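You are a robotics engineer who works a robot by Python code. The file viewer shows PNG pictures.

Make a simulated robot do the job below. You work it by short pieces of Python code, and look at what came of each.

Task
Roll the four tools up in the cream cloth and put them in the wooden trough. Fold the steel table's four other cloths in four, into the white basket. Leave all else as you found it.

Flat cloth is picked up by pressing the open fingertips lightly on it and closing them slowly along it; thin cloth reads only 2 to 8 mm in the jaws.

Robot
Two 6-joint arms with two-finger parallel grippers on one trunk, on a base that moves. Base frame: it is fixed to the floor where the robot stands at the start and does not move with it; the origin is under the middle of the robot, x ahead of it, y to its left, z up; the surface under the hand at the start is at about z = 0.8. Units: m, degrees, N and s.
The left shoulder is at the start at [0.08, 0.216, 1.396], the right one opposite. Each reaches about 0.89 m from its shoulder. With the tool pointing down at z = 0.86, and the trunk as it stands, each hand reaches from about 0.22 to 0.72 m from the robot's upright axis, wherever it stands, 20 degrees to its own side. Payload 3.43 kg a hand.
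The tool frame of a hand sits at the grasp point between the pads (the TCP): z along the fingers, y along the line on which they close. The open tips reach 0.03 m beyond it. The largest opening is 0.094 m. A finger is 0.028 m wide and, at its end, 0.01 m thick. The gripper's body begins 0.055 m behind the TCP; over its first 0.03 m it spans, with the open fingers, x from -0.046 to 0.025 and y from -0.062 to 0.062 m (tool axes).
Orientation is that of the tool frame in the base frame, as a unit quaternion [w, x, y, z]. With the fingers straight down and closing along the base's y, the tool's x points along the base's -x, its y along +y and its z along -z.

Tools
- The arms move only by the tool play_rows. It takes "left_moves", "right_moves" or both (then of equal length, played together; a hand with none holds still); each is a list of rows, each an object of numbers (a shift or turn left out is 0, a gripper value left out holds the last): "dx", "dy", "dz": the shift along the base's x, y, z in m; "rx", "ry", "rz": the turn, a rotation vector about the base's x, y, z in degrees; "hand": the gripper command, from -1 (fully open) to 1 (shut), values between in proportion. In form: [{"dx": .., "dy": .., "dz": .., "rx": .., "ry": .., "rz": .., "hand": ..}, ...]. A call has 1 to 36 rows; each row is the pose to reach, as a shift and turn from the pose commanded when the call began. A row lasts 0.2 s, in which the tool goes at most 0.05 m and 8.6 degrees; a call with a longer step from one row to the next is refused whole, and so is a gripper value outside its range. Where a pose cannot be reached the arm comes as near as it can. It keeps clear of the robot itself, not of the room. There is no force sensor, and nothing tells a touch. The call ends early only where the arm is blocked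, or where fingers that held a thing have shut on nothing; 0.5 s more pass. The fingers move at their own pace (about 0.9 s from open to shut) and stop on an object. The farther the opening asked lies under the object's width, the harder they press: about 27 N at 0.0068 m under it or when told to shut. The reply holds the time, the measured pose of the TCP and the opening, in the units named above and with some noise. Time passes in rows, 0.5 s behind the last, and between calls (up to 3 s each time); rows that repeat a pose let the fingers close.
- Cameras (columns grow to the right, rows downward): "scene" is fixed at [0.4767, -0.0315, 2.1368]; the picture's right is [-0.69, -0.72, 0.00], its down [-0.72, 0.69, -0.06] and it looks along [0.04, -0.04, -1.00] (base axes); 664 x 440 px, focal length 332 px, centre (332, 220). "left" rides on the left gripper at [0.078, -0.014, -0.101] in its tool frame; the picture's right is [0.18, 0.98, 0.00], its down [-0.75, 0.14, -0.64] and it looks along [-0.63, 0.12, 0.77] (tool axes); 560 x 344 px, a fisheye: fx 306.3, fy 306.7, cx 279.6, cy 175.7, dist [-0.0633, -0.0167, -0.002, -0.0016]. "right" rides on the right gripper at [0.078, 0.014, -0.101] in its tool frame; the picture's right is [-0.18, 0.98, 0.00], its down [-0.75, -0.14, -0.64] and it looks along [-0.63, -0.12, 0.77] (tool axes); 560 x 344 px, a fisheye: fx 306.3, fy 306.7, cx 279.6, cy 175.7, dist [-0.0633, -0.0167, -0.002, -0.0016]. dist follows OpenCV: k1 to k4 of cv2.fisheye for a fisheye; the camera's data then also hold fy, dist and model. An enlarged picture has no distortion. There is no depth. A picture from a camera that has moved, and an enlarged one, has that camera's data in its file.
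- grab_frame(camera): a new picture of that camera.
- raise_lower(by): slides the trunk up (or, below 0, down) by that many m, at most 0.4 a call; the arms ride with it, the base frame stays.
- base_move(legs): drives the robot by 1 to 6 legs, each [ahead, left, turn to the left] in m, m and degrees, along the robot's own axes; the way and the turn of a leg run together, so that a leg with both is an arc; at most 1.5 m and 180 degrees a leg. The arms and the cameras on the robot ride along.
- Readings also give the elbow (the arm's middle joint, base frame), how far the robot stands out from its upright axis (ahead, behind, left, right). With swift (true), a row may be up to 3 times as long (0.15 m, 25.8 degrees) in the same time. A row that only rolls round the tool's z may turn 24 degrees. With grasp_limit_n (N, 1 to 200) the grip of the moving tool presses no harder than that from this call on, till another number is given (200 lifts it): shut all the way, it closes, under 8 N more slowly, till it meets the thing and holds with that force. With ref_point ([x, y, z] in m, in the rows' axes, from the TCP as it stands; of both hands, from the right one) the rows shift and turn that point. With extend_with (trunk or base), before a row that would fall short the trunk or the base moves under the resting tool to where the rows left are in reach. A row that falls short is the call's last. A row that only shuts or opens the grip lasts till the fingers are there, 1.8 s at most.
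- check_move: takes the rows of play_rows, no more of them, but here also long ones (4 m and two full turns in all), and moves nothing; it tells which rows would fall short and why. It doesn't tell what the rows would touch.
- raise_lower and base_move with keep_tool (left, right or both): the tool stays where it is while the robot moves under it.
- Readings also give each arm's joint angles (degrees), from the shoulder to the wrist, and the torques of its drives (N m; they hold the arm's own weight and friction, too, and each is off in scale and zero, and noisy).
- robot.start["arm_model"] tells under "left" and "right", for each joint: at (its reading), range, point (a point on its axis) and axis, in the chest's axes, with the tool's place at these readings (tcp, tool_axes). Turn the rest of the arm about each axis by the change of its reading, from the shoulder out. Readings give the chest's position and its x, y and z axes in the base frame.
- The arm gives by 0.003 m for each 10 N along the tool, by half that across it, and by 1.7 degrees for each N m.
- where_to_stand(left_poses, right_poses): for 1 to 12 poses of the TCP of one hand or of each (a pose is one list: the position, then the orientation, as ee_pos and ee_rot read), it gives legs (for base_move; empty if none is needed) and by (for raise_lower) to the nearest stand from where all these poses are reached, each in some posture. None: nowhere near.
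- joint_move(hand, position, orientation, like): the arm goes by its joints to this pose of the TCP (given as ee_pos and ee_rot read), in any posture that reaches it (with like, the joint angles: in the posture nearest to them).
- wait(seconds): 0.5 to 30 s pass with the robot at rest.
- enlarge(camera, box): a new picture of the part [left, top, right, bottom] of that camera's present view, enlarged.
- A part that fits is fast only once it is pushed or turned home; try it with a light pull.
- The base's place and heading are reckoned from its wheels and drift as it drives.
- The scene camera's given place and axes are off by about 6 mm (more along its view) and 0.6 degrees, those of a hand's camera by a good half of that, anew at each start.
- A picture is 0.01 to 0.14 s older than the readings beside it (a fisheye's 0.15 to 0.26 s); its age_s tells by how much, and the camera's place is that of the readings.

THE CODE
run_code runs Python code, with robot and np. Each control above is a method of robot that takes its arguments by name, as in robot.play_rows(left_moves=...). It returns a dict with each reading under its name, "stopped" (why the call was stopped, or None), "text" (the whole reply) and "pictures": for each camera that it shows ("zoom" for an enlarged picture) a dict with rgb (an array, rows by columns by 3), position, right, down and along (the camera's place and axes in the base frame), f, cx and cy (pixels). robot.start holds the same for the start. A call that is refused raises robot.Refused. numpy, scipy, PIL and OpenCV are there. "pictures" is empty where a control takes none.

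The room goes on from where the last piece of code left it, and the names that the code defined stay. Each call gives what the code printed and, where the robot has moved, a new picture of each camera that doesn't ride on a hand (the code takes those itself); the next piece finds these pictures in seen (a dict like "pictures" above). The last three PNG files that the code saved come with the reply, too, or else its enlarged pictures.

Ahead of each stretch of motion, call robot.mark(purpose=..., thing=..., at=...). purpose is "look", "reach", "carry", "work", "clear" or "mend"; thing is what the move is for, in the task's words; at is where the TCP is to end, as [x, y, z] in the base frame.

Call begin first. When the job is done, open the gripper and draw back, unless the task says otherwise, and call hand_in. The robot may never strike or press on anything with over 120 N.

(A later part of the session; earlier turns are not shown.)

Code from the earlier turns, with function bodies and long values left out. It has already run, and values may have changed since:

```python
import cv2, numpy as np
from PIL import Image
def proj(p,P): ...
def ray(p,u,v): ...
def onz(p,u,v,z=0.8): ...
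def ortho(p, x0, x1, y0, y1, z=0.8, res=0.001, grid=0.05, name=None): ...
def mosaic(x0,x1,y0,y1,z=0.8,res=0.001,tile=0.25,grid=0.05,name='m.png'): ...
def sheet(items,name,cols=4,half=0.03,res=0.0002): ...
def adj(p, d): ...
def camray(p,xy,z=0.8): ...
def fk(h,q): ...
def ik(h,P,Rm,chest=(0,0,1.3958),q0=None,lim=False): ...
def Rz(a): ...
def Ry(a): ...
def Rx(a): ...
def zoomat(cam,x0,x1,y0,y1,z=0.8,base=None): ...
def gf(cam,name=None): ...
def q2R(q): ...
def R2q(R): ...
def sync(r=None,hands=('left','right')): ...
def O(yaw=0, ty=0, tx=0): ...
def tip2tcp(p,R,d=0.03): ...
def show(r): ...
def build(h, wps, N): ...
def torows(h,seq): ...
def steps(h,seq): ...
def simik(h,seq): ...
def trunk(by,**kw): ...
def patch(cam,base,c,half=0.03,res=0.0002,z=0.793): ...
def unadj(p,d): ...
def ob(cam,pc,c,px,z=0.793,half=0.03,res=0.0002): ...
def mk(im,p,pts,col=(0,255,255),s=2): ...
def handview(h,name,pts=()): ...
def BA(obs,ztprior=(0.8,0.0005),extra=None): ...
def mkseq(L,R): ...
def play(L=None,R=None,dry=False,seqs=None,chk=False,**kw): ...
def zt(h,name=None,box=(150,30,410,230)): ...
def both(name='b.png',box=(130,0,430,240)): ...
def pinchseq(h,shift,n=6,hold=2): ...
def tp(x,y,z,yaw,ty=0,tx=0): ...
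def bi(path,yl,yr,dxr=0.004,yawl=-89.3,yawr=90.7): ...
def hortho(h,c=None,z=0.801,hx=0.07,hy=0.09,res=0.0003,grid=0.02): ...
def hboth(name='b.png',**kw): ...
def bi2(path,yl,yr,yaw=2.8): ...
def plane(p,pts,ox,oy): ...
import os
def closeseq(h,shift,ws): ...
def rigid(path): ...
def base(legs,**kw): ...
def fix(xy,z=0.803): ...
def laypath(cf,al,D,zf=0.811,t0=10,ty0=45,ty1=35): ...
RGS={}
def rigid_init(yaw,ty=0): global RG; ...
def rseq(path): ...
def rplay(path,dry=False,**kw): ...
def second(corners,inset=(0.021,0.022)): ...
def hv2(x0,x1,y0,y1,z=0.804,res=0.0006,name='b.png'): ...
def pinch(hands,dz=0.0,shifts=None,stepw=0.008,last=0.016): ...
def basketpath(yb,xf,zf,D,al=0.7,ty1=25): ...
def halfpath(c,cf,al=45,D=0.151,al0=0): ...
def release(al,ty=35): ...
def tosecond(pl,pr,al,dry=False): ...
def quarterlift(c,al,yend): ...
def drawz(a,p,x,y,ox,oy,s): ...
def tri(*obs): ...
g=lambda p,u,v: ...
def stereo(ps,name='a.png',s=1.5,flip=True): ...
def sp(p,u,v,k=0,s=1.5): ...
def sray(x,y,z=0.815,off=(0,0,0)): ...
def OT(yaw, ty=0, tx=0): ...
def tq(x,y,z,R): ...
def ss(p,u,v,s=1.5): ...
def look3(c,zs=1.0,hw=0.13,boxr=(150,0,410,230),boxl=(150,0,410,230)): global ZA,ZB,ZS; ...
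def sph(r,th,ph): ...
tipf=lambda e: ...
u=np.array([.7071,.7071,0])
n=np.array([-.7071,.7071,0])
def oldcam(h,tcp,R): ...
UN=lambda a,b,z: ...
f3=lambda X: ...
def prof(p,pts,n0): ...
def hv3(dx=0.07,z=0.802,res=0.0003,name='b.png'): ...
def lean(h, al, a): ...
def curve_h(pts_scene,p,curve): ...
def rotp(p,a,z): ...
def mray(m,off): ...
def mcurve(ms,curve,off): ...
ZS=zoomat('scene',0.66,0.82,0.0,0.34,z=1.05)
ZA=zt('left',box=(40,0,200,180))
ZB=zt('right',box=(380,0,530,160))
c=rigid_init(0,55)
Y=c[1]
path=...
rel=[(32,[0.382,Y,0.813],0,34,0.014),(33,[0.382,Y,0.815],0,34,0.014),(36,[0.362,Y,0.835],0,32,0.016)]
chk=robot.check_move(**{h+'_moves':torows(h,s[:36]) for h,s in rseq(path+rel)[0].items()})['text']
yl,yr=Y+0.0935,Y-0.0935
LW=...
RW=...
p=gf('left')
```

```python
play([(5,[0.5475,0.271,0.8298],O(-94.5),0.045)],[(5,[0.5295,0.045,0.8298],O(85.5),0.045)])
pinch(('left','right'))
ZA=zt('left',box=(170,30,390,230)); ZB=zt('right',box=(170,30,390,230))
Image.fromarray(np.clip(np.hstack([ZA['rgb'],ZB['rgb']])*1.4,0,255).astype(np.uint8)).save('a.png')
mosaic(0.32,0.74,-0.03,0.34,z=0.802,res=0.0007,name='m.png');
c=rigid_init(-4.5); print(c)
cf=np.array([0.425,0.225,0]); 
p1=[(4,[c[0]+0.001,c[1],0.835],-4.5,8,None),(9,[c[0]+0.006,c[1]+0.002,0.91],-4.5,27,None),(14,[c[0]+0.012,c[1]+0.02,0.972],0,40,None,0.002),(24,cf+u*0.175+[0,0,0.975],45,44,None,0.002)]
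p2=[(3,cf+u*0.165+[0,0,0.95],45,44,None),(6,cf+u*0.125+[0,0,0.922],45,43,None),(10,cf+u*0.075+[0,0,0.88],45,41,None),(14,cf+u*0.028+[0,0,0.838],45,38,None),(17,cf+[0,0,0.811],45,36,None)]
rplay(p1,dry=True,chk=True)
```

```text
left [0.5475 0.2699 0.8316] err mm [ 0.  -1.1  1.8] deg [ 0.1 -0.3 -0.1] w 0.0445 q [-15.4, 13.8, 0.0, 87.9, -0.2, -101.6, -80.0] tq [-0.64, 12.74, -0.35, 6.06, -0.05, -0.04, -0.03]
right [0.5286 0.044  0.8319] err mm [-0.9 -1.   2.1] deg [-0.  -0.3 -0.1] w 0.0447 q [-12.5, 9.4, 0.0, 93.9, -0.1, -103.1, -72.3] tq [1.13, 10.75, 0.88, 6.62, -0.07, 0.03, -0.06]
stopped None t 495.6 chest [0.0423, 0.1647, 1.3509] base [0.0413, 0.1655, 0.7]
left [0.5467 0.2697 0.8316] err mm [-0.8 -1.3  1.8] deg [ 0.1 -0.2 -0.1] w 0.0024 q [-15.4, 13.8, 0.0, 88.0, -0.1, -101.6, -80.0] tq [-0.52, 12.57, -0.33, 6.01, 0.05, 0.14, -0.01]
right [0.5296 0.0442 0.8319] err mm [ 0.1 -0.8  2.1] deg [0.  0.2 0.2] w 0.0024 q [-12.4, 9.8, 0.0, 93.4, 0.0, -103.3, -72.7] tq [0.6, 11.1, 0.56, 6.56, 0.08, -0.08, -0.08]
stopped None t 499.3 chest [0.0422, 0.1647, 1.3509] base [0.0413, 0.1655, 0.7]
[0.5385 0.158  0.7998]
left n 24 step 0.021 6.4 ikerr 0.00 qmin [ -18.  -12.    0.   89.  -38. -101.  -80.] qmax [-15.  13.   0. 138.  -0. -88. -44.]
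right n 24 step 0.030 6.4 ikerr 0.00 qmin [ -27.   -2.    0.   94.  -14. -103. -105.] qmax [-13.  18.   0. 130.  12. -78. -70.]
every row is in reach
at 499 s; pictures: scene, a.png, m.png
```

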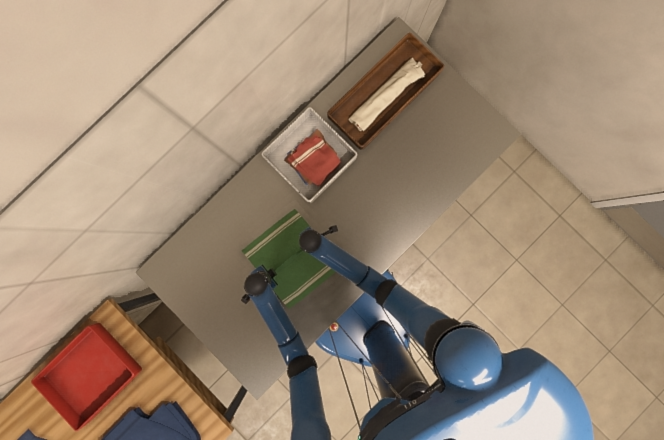

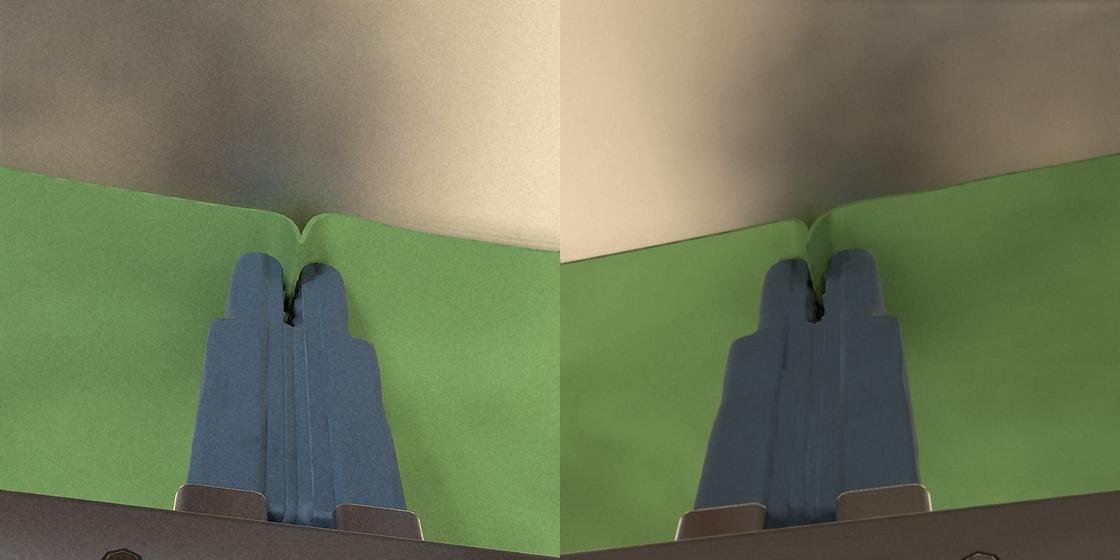

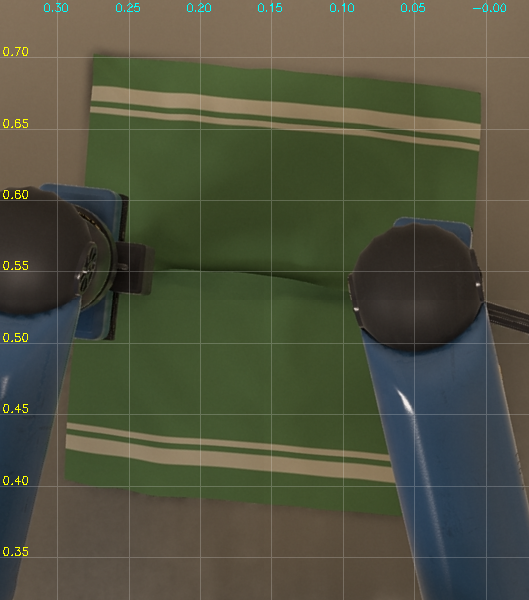

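```python
robot.mark(purpose='work',thing='green cloth: first fold',at=[0.49,0.13,0.835])
rplay(p1)
ZA=zt('left',box=(90,10,330,230)); ZB=zt('right',box=(230,10,470,230))
Image.fromarray(np.clip(np.hstack([ZA['rgb'],ZB['rgb']])*1.4,0,255).astype(np.uint8)).save('a.png')
ZS=zoomat('scene',0.40,0.68,0.2,0.48,z=0.9); Image.fromarray(np.clip(ZS['rgb']*1.5,0,255).astype(np.uint8)).resize((996,660),Image.BICUBIC).save('m.png')
```

```text
left [0.4531 0.4137 0.9967] err mm [-0.1 -1.2  0. ] deg [-0.   0.2 -0.2] w 0.0024 q [-17.0, -11.7, 0.0, 137.6, -37.9, -98.8, -44.2] tq [-0.36, 5.67, -0.16, 6.88, -0.62, 0.55, -0.05]
right [0.615  0.2523 0.9968] err mm [ 0.2 -0.8  0.3] deg [ 0.1  0.2 -0.2] w 0.0024 q [-26.8, 17.7, 0.0, 102.5, 12.3, -78.0, -105.2] tq [0.71, 14.61, 0.46, 8.82, 0.06, 0.71, -0.05]
stopped None t 504.6 chest [0.0429, 0.1647, 1.3509] base [0.0413, 0.1655, 0.7]
at 505 s; pictures: scene, a.png, m.png
```

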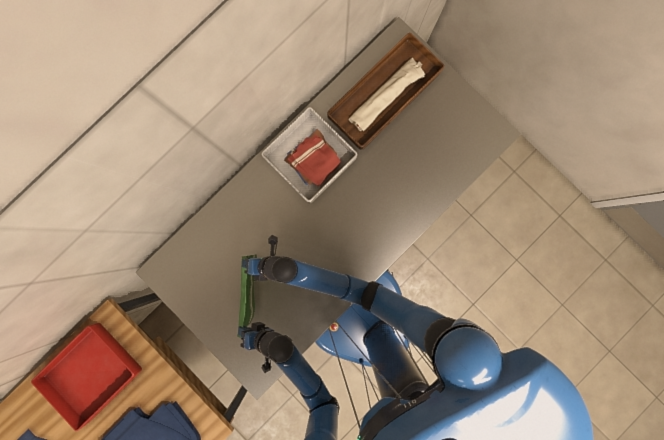

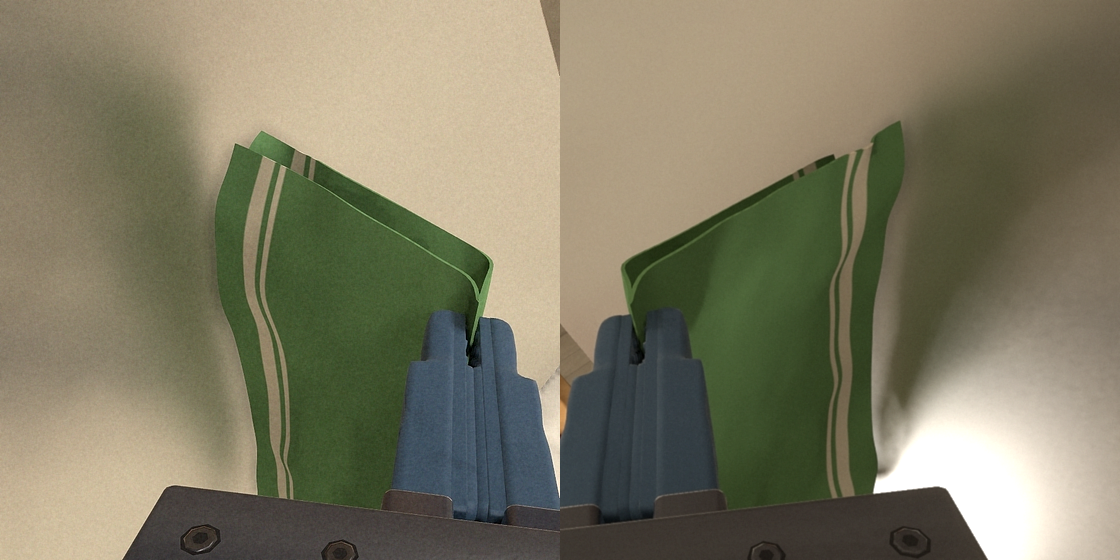

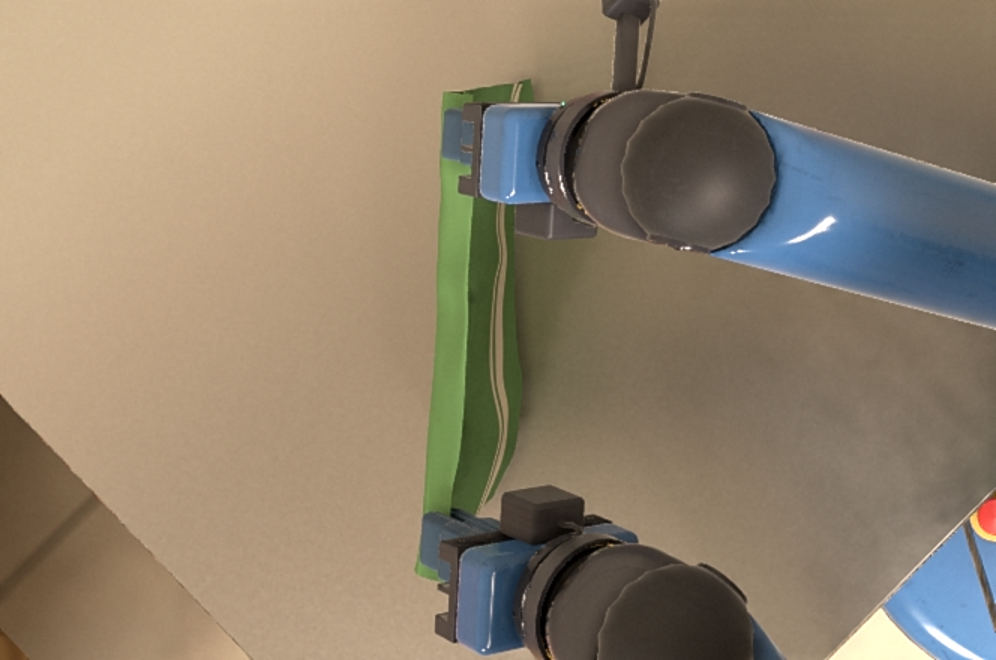

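```python
print('tips',f3(RGS['s'][:3]))
SOFF=np.array([-0.001,0.009,0])
X,e=tri((ZB,340,121),ss(ZS,532,79)); print(f3(X),e)
X,e=tri((ZB,312,143),ss(ZS,520,82)); print(f3(X),e)
for a_,b_ in [(516,260),(521,380),(516,450),(497,495)]:
    c0,dd=ss(ZS,a_,b_); X=c0+dd*(0.825-c0[2])/dd[2]; print(f3(X))
for nm,p,pts,no in (('L',ZA,[(236,144),(262,131),(300,175),(400,230),(472,282),(492,260)],0.1355),('R',ZB,[(340,121),(272,156),(250,175),(150,228),(80,275),(62,266)],-0.1365)):
    out=[]
    for a_,b_ in pts:
        d_=ray(p,a_,b_); t=((RGS['s'][:3]@n+no)-p['position']@n)/(d_@n); X=p['position']+t*d_; out.append((round(X@u,3),round(X[2],3)))
    print(nm,out)
```

```text
tips [ 0.6346 -0.1414  0.975 ]
[ 0.6235 -0.2835  0.8422] [0.0016, 0.0016]
[ 0.6262 -0.2816  0.8598] [0.0027, 0.0027]
[ 0.6354 -0.1663  0.825 ]
[ 0.6297 -0.0892  0.825 ]
[ 0.6315 -0.0444  0.825 ]
[ 0.6429 -0.0154  0.825 ]
L [(np.float64(0.63), np.float64(0.841)), (np.float64(0.651), np.float64(0.822)), (np.float64(0.636), np.float64(0.88)), (np.float64(0.639), np.float64(0.935)), (np.float64(0.635), np.float64(0.973)), (np.float64(0.653), np.float64(0.964))]
R [(np.float64(0.63), np.float64(0.824)), (np.float64(0.635), np.float64(0.87)), (np.float64(0.631), np.float64(0.891)), (np.float64(0.636), np.float64(0.941)), (np.float64(0.633), np.float64(0.974)), (np.float64(0.643), np.float64(0.972))]
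at 505 s; pictures: none, as the robot has not moved
```

```python
rplay([(3,cf+u*0.172+[0,0,0.96],45,39,None),(5,cf+u*0.135+[0,0,0.935],45,38,None),(7,cf+u*0.10+[0,0,0.905],45,38,None)])
ZA=zt('left',box=(90,10,370,230)); ZB=zt('right',box=(190,10,470,230))
Image.fromarray(np.clip(np.hstack([ZA['rgb'],ZB['rgb']])*1.4,0,255).astype(np.uint8)).save('a.png')
ZS=zoomat('scene',0.40,0.68,0.2,0.48,z=0.9); Image.fromarray(np.clip(ZS['rgb']*1.5,0,255).astype(np.uint8)).resize((996,660),Image.BICUBIC).save('m.png')
```

```text
left [0.4016 0.3622 0.9288] err mm [-0.2 -1.4  0.1] deg [0.  0.  0.1] w 0.0024 q [-30.1, -19.3, 0.0, 133.0, -37.0, -99.5, -26.4] tq [-0.58, 3.13, -0.17, 6.99, -0.73, 0.34, 0.0]
right [0.5633 0.2008 0.9286] err mm [-0.2 -0.9  0. ] deg [0.3 0.  0.1] w 0.0024 q [-24.1, 6.6, 0.0, 107.2, 12.8, -77.7, -108.9] tq [0.76, 12.07, 0.97, 8.3, 0.33, 0.65, -0.19]
stopped None t 507.6 chest [0.0428, 0.1647, 1.3509] base [0.0413, 0.1655, 0.7]
at 508 s; pictures: scene, a.png, m.png
```

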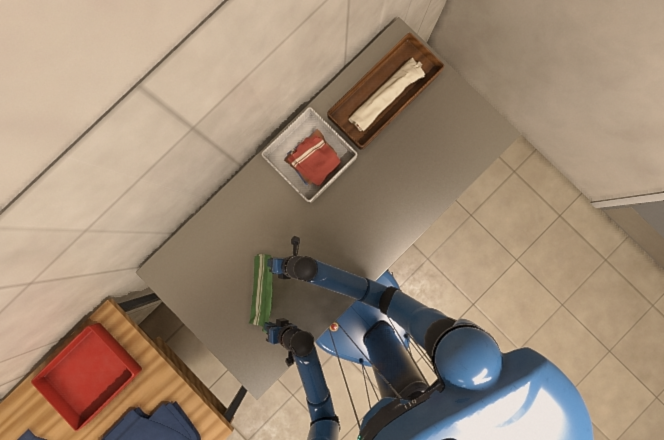

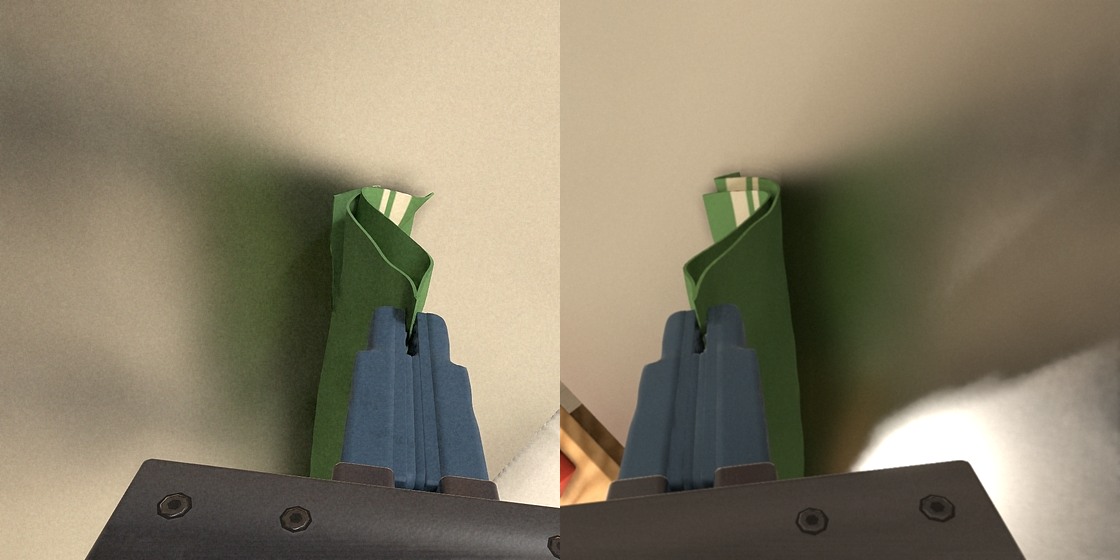

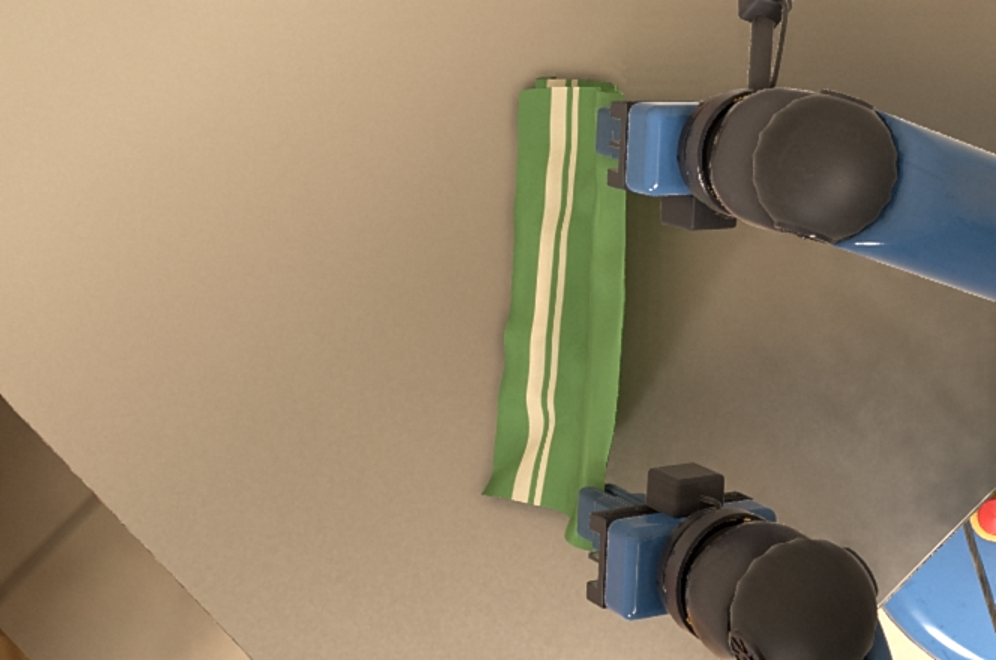

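```python
ZA=zt('left',box=(225,60,335,200)); ZB=zt('right',box=(240,55,320,135))
Image.fromarray(np.clip(np.hstack([ZA['rgb'],ZB['rgb']])*1.8,0,255).astype(np.uint8)).resize((1680,840),Image.BICUBIC).save('a.png')
```

```text
at 508 s; pictures: a.png
```

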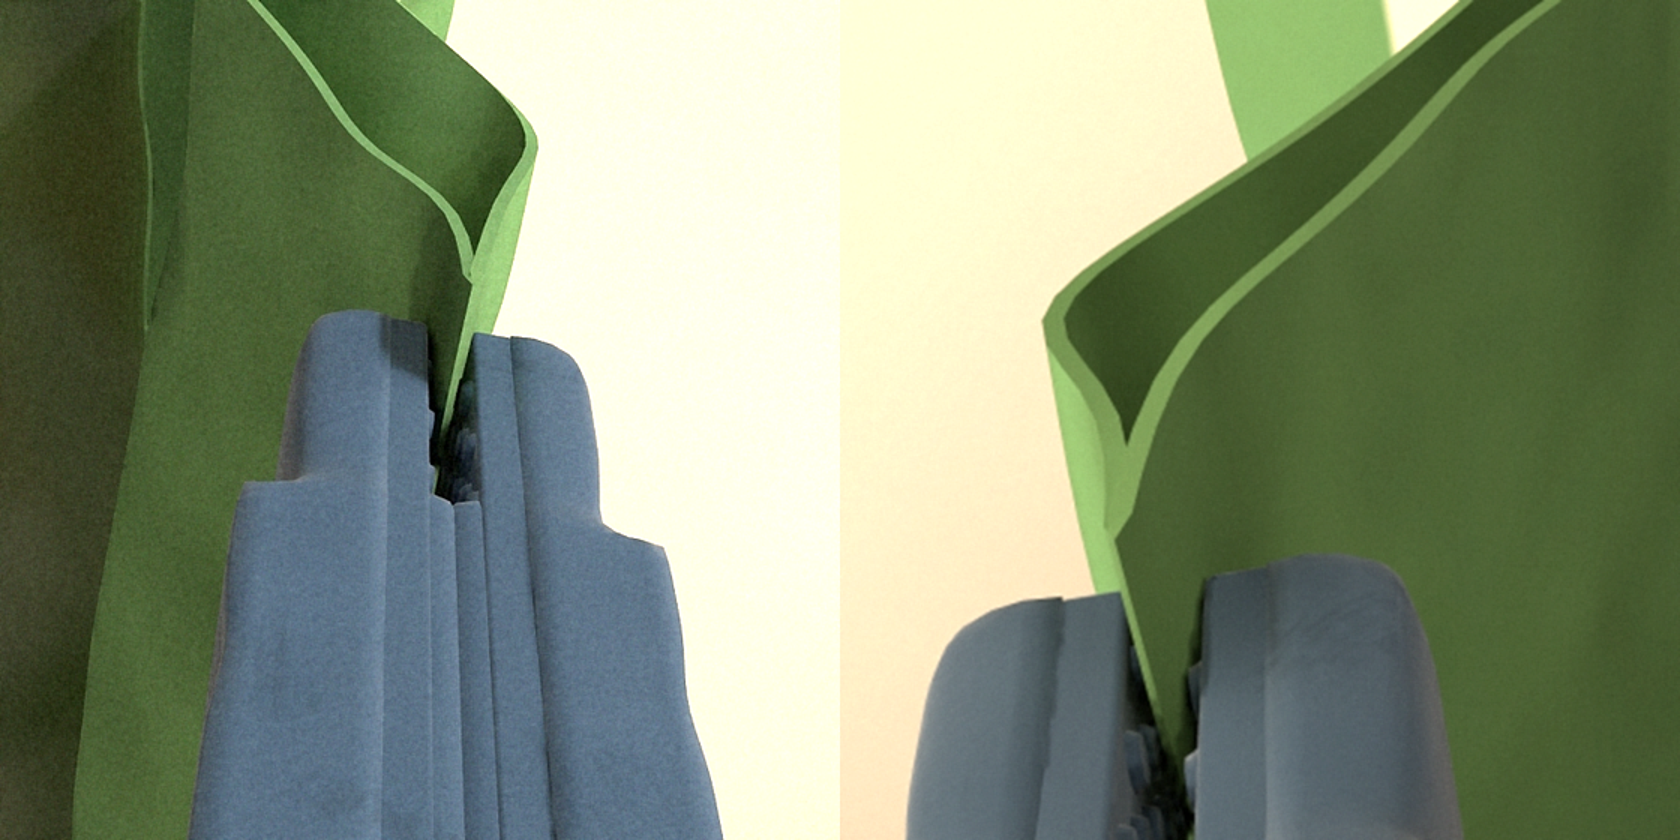

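```python
ZA=zt('left',box=(215,20,315,110)); ZB=zt('right',box=(240,10,320,80))
Image.fromarray(np.clip(np.hstack([ZA['rgb'],ZB['rgb']])*1.7,0,255).astype(np.uint8)).resize((1680,840),Image.BICUBIC).save('a.png')
```

```text
at 508 s; pictures: a.png
```

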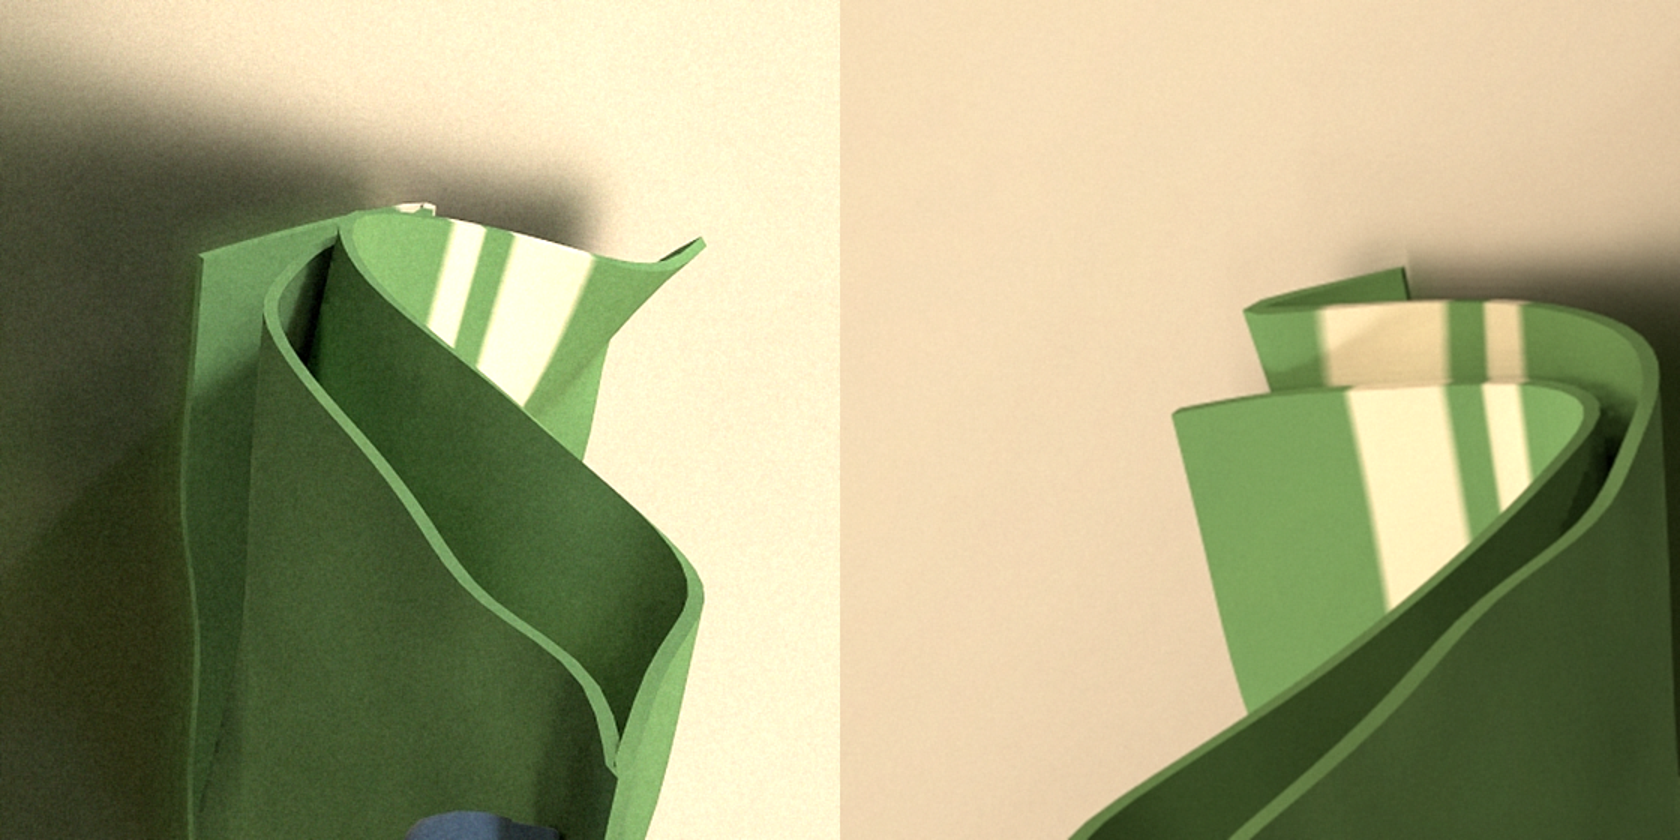

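```python
robot.mark(purpose='mend',thing='green cloth: tucked-under hem',at=[0.55,0.19,0.915])
P=[(0.128,0.938),(0.165,0.965),(0.205,0.972),(0.165,0.948),(0.125,0.923),(0.092,0.897)]
path=[(i+1,cf+u*a_+[0,0,z],45,38,None) for i,(a_,z) in enumerate(P)]
rplay(path,dry=True,chk=True); rplay(path)
ZA=zt('left',box=(215,20,345,130)); ZB=zt('right',box=(215,10,345,120))
Image.fromarray(np.clip(np.hstack([ZA['rgb'],ZB['rgb']])*1.7,0,255).astype(np.uint8)).save('a.png')
ZS=zoomat('scene',0.40,0.68,0.2,0.48,z=0.9); Image.fromarray(np.clip(ZS['rgb']*1.5,0,255).astype(np.uint8)).save('m.png')
```

```text
left n 6 step 0.047 0.0 ikerr 0.00 qmin [ -32.  -20.    0.  132.  -37. -103.  -51.] qmax [ -8.  -6.   0. 138. -30. -99. -24.]
right n 6 step 0.047 0.0 ikerr 0.00 qmin [ -29.    5.    0.   93.   10.  -84. -109.] qmax [ -24.   25.    0.  107.   13.  -77. -104.]
every row is in reach
left [0.3964 0.3561 0.9207] err mm [ 0.2 -1.8 -0. ] deg [0.  0.  0.1] w 0.0024 q [-32.2, -20.0, 0.0, 132.0, -37.4, -99.4, -23.8] tq [-0.82, 3.2, -0.18, 7.06, -0.72, 0.15, 0.03]
right [0.558  0.1957 0.9206] err mm [ 0.2 -0.4  0. ] deg [0.3 0.  0.1] w 0.0024 q [-23.7, 5.2, 0.0, 107.5, 13.1, -76.7, -109.5] tq [1.12, 11.74, 0.19, 8.48, 0.29, 0.66, -0.19]
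stopped None t 509.8 chest [0.043, 0.1648, 1.3509] base [0.0413, 0.1655, 0.7]
at 510 s; pictures: scene, a.png, m.png
```

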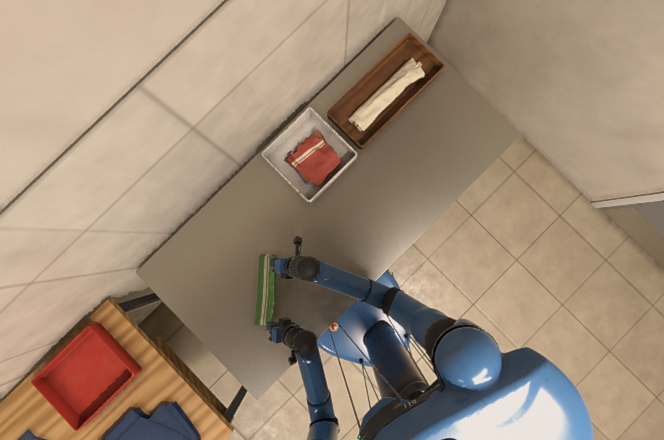

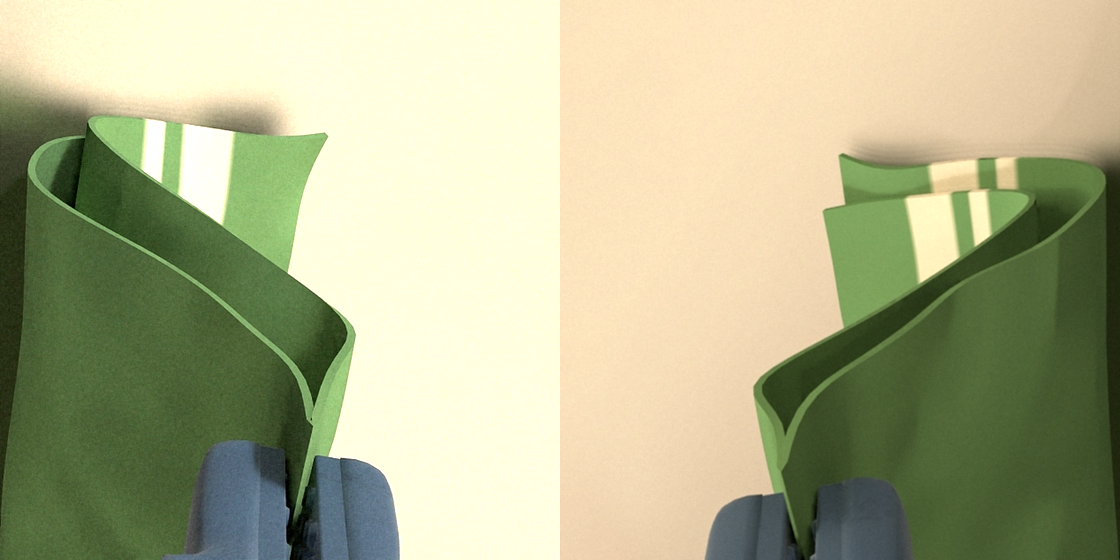

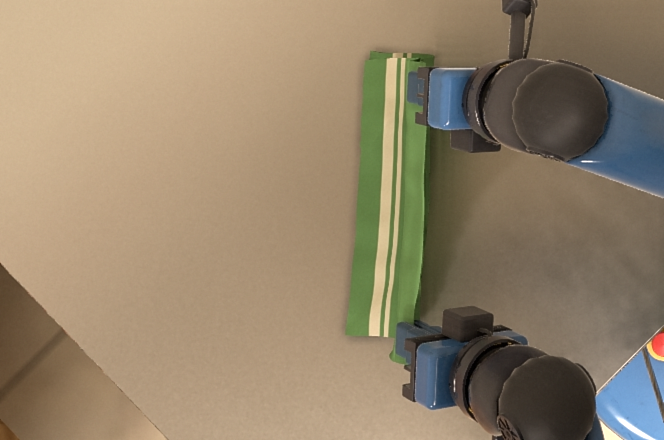

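```python
for a_,b_ in [(364,60),(370,53),(355,230),(346,335)]:
    c0,dd=ss(ZS,a_,b_,1); X=c0+dd*(0.805-c0[2])/dd[2]; print(f3(X), round(X@u-cf@u,4))
print(f3(onz(ZA,327,134,0.805)),f3(onz(ZB,823-560,210,0.805)),f3(onz(ZB,839-560,155,0.803)), cf@u)
for du in (-0.005,-0.012):
    e=cf+u*du
    path=[(4,e+u*0.05+[0,0,0.858],45,37,None),(8,e+u*0.012+[0,0,0.822],45,35,None),(10,e+[0,0,0.811],45,34,None)]
    rel=[(11,e+[0,0,0.813],45,34,0.014),(12,e+[0,0,0.815],45,34,0.016),(15,e-u*0.02+[0,0,0.832],45,32,0.018),(18,e-u*0.02+[0,0,0.86],45,31,0.025)]
    rplay(path+rel,dry=True,chk=True)
```

```text
[ 0.6238 -0.2756  0.805 ] 0.1642
[ 0.6181 -0.2827  0.805 ] 0.1584
[ 0.6275 -0.1081  0.805 ] 0.1679
[ 0.6332 -0.0058  0.805 ] 0.1736
[ 0.6316 -0.0057  0.805 ] [ 0.6233 -0.2693  0.805 ] [ 0.6181 -0.2794  0.803 ] 0.459615
left n 18 step 0.020 0.9 ikerr 0.00 qmin [ -58.  -23.    0.  120.  -38. -111.  -23.] qmax [-33. -21.   0. 132. -33. -99.   4.]
right n 18 step 0.020 0.9 ikerr 0.00 qmin [ -24.  -10.    0.  108.   13.  -82. -118.] qmax [ -17.    4.    0.  119.   15.  -69. -110.]
every row is in reach
left n 18 step 0.022 0.9 ikerr 0.00 qmin [ -59.  -23.    0.  120.  -38. -112.  -23.] qmax [-33. -21.   0. 132. -33. -99.   5.]
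right n 18 step 0.022 0.9 ikerr 0.00 qmin [ -24.  -11.    0.  108.   13.  -82. -118.] qmax [ -17.    4.    0.  120.   16.  -70. -110.]
every row is in reach
at 510 s; pictures: scene
```

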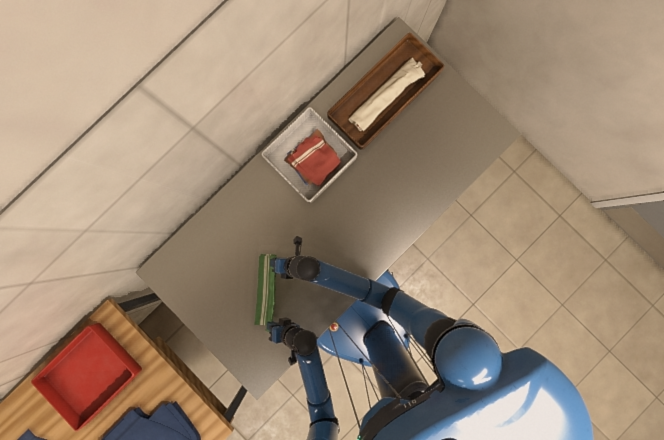

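```python
robot.mark(purpose='work',thing='green cloth: lay the first fold',at=[0.49,0.13,0.836])
e=cf.copy()
path=[(4,e+u*0.05+[0,0,0.858],45,37,None),(8,e+u*0.012+[0,0,0.822],45,35,None),(10,e+[0,0,0.811],45,35,None)]
rel=[(11,e+[0,0,0.813],45,35,0.014),(12,e+[0,0,0.815],45,35,0.016),(15,e-u*0.022+[0,0,0.830],45,33,0.018),(18,e-u*0.024+[0,0,0.858],45,32,0.025)]
rplay(path+rel)
mosaic(0.28,0.66,0.08,0.48,z=0.803,res=0.0005,name='m.png');
ZA=zt('left',box=(230,20,430,200)); ZB=zt('right',box=(130,20,330,200))
Image.fromarray(np.clip(np.hstack([ZA['rgb'],ZB['rgb']])*1.5,0,255).astype(np.uint8)).save('a.png')
```

```text
left [0.3151 0.2757 0.884 ] err mm [-0.9 -2.   0.5] deg [-0.1 -0.3 -0.1] w 0.0252 q [-57.9, -21.4, 0.0, 128.4, -33.8, -110.6, 1.0] tq [-1.12, 2.62, -0.29, 6.81, -0.73, -0.08, 0.01]
right [0.4774 0.1152 0.8833] err mm [-0.2 -0.7 -0.1] deg [ 0.3 -0.   0. ] w 0.0253 q [-17.1, -9.5, 0.0, 118.7, 14.4, -80.3, -116.0] tq [1.91, 6.11, 0.91, 8.41, 0.25, 0.37, -0.1]
stopped None t 513.9 chest [0.0429, 0.1647, 1.3509] base [0.0413, 0.1655, 0.7]
at 514 s; pictures: scene, m.png, a.png
```

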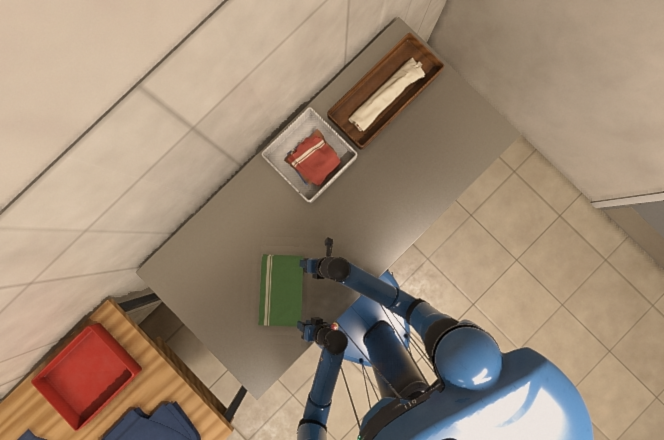

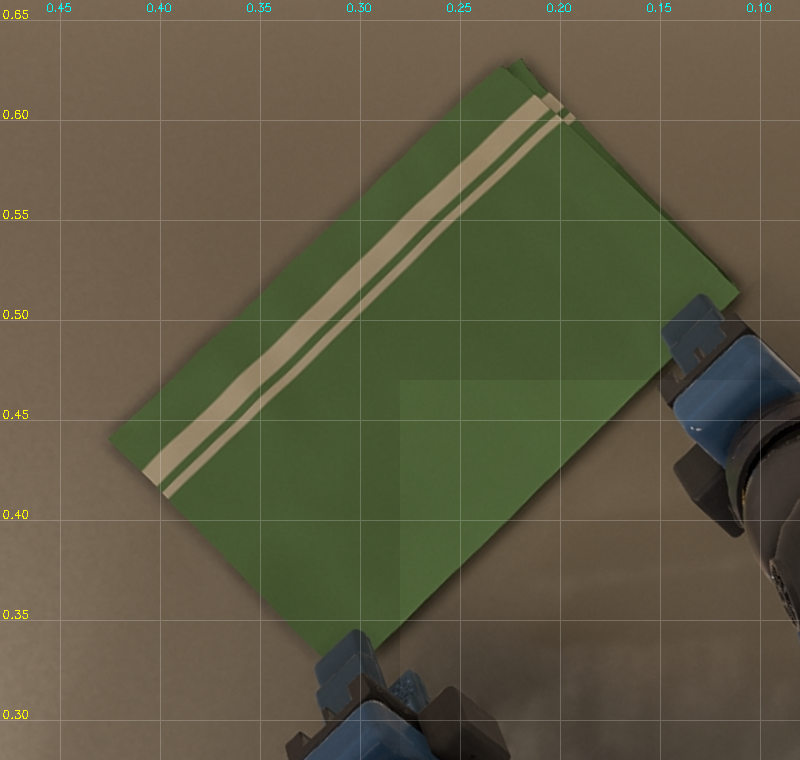

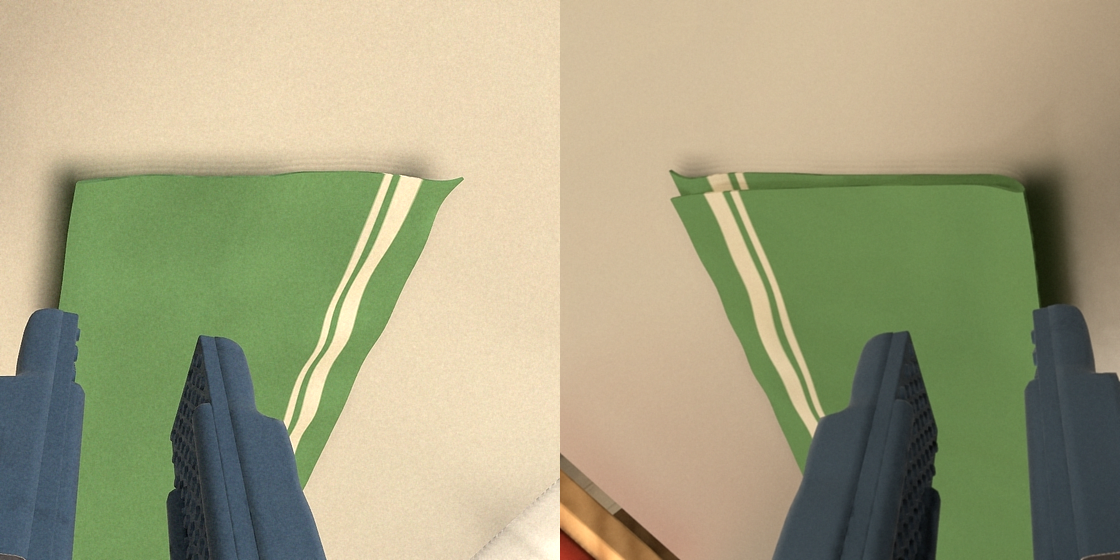

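```python
print(onz(ZA,78,182,0.806),onz(ZA,463,178,0.806),onz(ZB,1024-560,188,0.806),onz(ZB,671-560,197,0.804))
cs=np.array([(0.441,0.425),(0.628,0.225),(0.514,0.11),(0.321,0.305)])+SOFF[:2]
pl,pr,al,Ln,Wd=second(cs,(0.021,0.021)); print(pl,pr,al,Ln,Wd,np.linalg.norm(pl-pr))
wv=np.array([np.cos(np.radians(al)),np.sin(np.radians(al))]); pl=pl+wv*0.002; pr=pr+wv*0.002
robot.mark(purpose='reach',thing='middle of the doubled green cloth',at=[float(pr[0]),float(pr[1]),0.831])
LW=[(8,[pl[0]-0.085,pl[1]+0.018,0.878],O(-90,12),0.04),(16,[*pl,0.856],O(-90+al),0.05)]
RW=[(8,[pr[0]+0.02,pr[1]-0.078,0.872],O(90,10),0.04),(16,[*pr,0.856],O(90+al),0.05)]
play(LW,RW,dry=True,chk=True)
s=mkseq(LW,RW)
if 'every row' in robot.check_move(**{h+'_moves':torows(h,q) for h,q in s.items()})['text']:
    play(LW,RW); hv3(dx=0.15,z=0.804,res=0.0005)
```

```text
[0.3191 0.3134 0.806 ] [0.4415 0.4355 0.806 ] [0.5135 0.1247 0.806 ] [0.6256 0.2464 0.804 ]
[0.5194 0.3184] [0.4306 0.2321] -45.80107656027413 0.2740828754308951 0.16579539050804312 0.12379539050804315
left n 16 step 0.022 8.1 ikerr 0.00 qmin [ -56.  -23.    0.   99.  -33. -109. -127.] qmax [ -8.   9.   0. 131.   1. -96.  -2.]
right n 16 step 0.014 8.3 ikerr 0.00 qmin [ -42.   -9.    0.   97.   -6. -108. -114.] qmax [-18.  10.   0. 119.  13. -81.  -2.]
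every row is in reach
left [0.5205 0.3145 0.8564] err mm [-0.3 -2.5  0.4] deg [ 0.1 -0.1 -0. ] w 0.0504 q [-10.2, 8.8, 0.0, 99.2, -0.2, -108.0, -126.3] tq [-0.47, 11.59, 0.1, 7.46, -0.02, 0.04, 0.02]
right [0.4325 0.2302 0.856 ] err mm [ 0.5 -0.5  0. ] deg [0.1 0.1 0.1] w 0.0504 q [-41.7, 10.4, 0.0, 97.0, 0.1, -107.5, -1.9] tq [1.4, 11.39, 1.33, 8.39, 0.09, -0.14, -0.06]
stopped None t 517.7 chest [0.043, 0.1646, 1.3509] base [0.0413, 0.1654, 0.7]
at 518 s; pictures: scene, b.png
```

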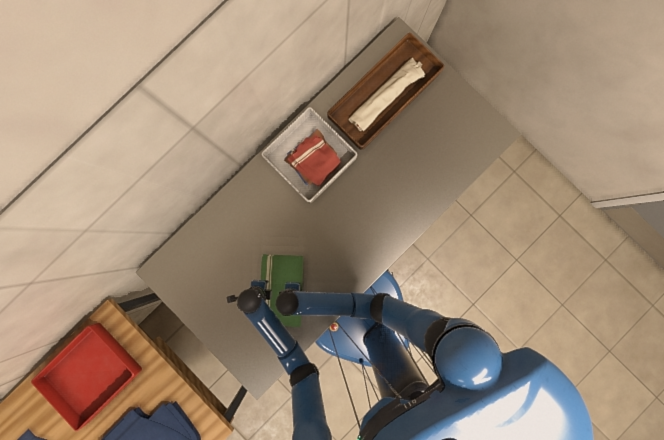

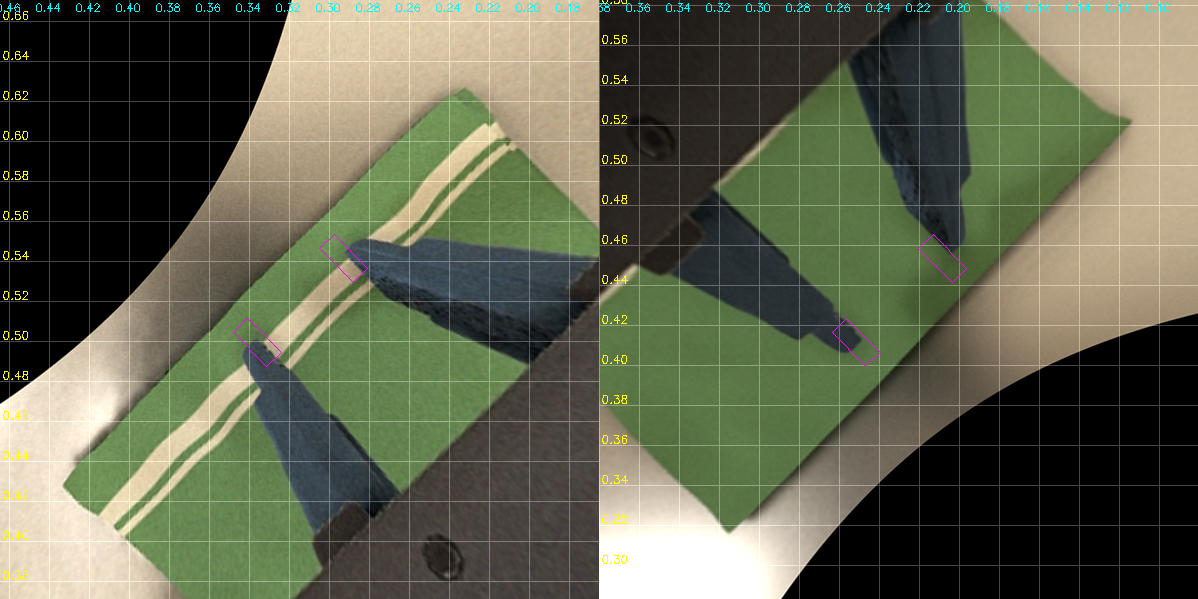

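```python
pl=pl-wv*0.0025
play([(4,[*pl,0.831],O(-90+al),0.05)],[(4,[*pr,0.831],O(90+al),0.05)])
pinch(('left','right'))
ZA=zt('left',box=(170,30,390,230)); ZB=zt('right',box=(170,30,390,230))
Image.fromarray(np.clip(np.hstack([ZA['rgb'],ZB['rgb']])*1.4,0,255).astype(np.uint8)).save('a.png')
hv3(dx=0.15,z=0.804,res=0.0005)
```

```text
left [0.5186 0.3166 0.8327] err mm [-0.4 -2.2  1.7] deg [ 0.2 -0.2  0.1] w 0.0504 q [-10.0, 7.8, 0.0, 96.1, -0.2, -103.8, -126.5] tq [-0.76, 11.03, -0.16, 5.79, -0.1, -0.07, 0.06]
right [0.4317 0.2304 0.8323] err mm [-0.3 -0.3  1.3] deg [0.  0.  0.1] w 0.0504 q [-41.8, 9.8, 0.0, 93.5, 0.0, -103.3, -1.9] tq [0.63, 10.45, 0.42, 6.86, 0.12, -0.23, -0.05]
stopped None t 519.0 chest [0.0423, 0.1645, 1.351] base [0.0413, 0.1654, 0.7]
left [0.5187 0.317  0.8327] err mm [-0.3 -1.8  1.7] deg [ 0.  -0.4  0.1] w 0.0111 q [-9.9, 7.7, 0.0, 96.2, -0.1, -103.6, -126.5] tq [-0.5, 10.79, -0.21, 6.34, -0.05, 0.11, -0.06]
right [0.432  0.2308 0.8323] err mm [-0.   0.1  1.3] deg [-0.1 -0.   0.1] w 0.0046 q [-41.8, 9.8, 0.0, 93.5, -0.1, -103.3, -1.8] tq [0.83, 10.15, 0.88, 6.61, -0.05, -0.16, -0.03]
stopped None t 522.2 chest [0.0423, 0.1646, 1.3509] base [0.0413, 0.1655, 0.7]
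at 522 s; pictures: scene, a.png, b.png
```

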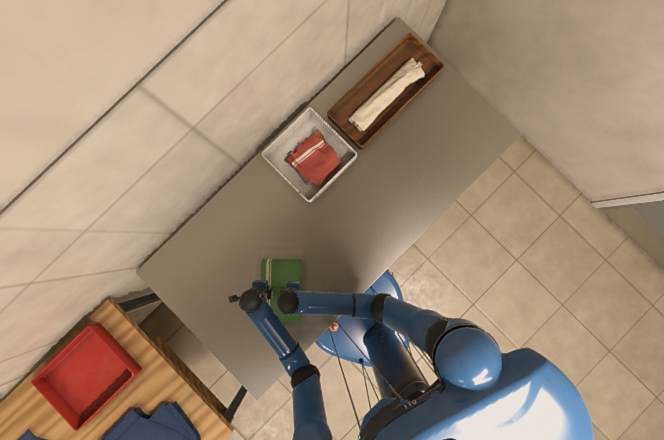

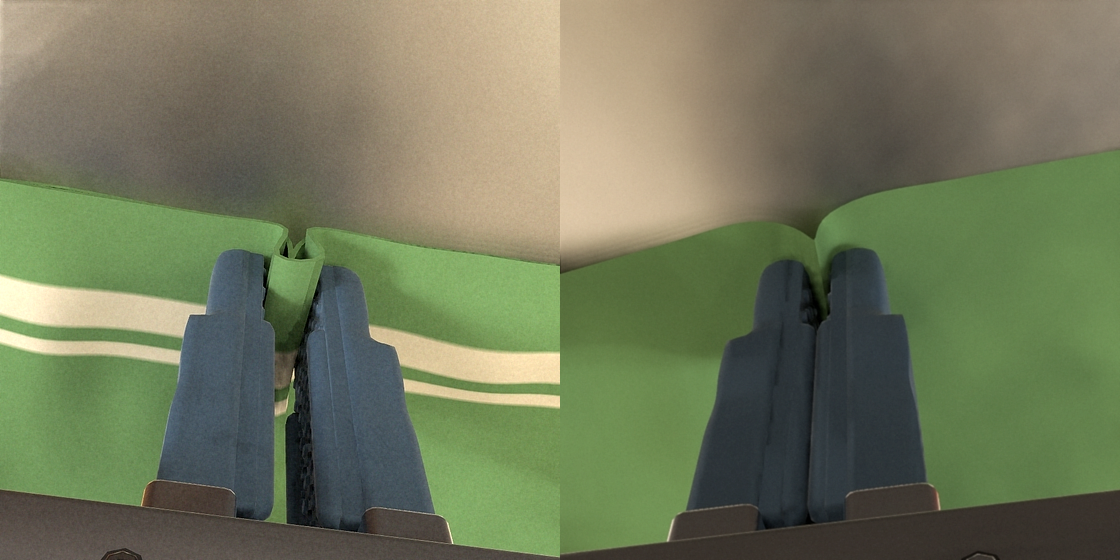

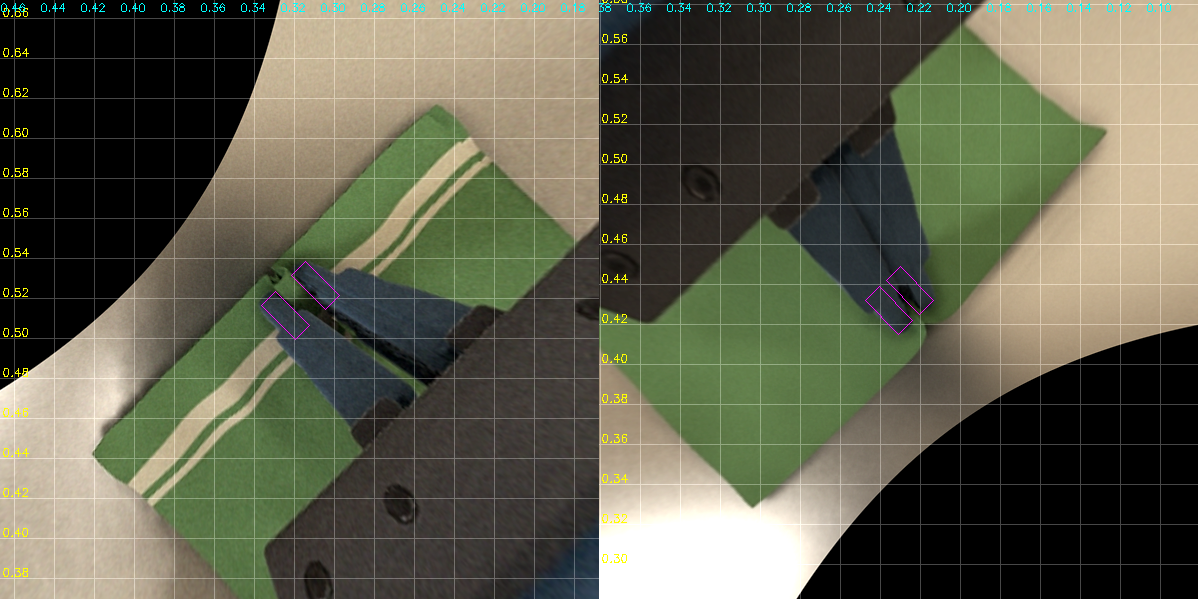

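```python
robot.mark(purpose='work',thing='green cloth: second fold',at=[0.51,0.14,0.99])
c=rigid_init(al,0); print(c)
path=[(4,c+[0,0,0.04],al,10,None),(8,c+[0.008,0,0.09],al+6,26,None),(11,[c[0]+0.02,c[1]-0.008,0.935],al+18,36,None),(19,[0.535,0.20,0.975],0,44,None)]
rplay(path,dry=True,chk=True)
chk=robot.check_move(**{h+'_moves':torows(h,s) for h,s in rseq(path)[0].items()})['text']
if 'every row' in chk:
    rplay(path)
    ZA=zt('left',box=(60,10,330,230)); ZB=zt('right',box=(230,10,500,230))
    Image.fromarray(np.clip(np.hstack([ZA['rgb'],ZB['rgb']])*1.4,0,255).astype(np.uint8)).save('a.png')
```

```text
[0.4755 0.2747 0.801 ]
left n 19 step 0.015 5.7 ikerr 0.00 qmin [ -26.   -9.    0.   97.  -17. -104. -129.] qmax [  2.   8.   0. 133.  18. -83. -70.]
right n 19 step 0.018 5.7 ikerr 0.00 qmin [ -56.   -1.    0.   94.  -39. -114.  -61.] qmax [-37.  12.   0. 127.  -1. -89.   0.]
every row is in reach
left [0.5129 0.2594 0.9964] err mm [-0.4 -2.5  0.7] deg [0.1 0.1 0. ] w 0.0099 q [-26.6, -5.8, 0.0, 132.0, -17.8, -85.5, -69.2] tq [-0.57, 7.48, -0.22, 7.29, -0.3, 0.73, -0.08]
right [0.5147 0.1376 0.9978] err mm [-0.4 -0.5  0.4] deg [-0.   0.1 -0.1] w 0.0045 q [-36.6, -0.8, 0.0, 126.9, -24.9, -88.8, -60.7] tq [0.75, 9.11, 0.6, 7.82, -0.45, 0.57, -0.09]
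stopped None t 526.5 chest [0.0429, 0.1647, 1.3509] base [0.0413, 0.1655, 0.7]
at 527 s; pictures: scene, a.png
```

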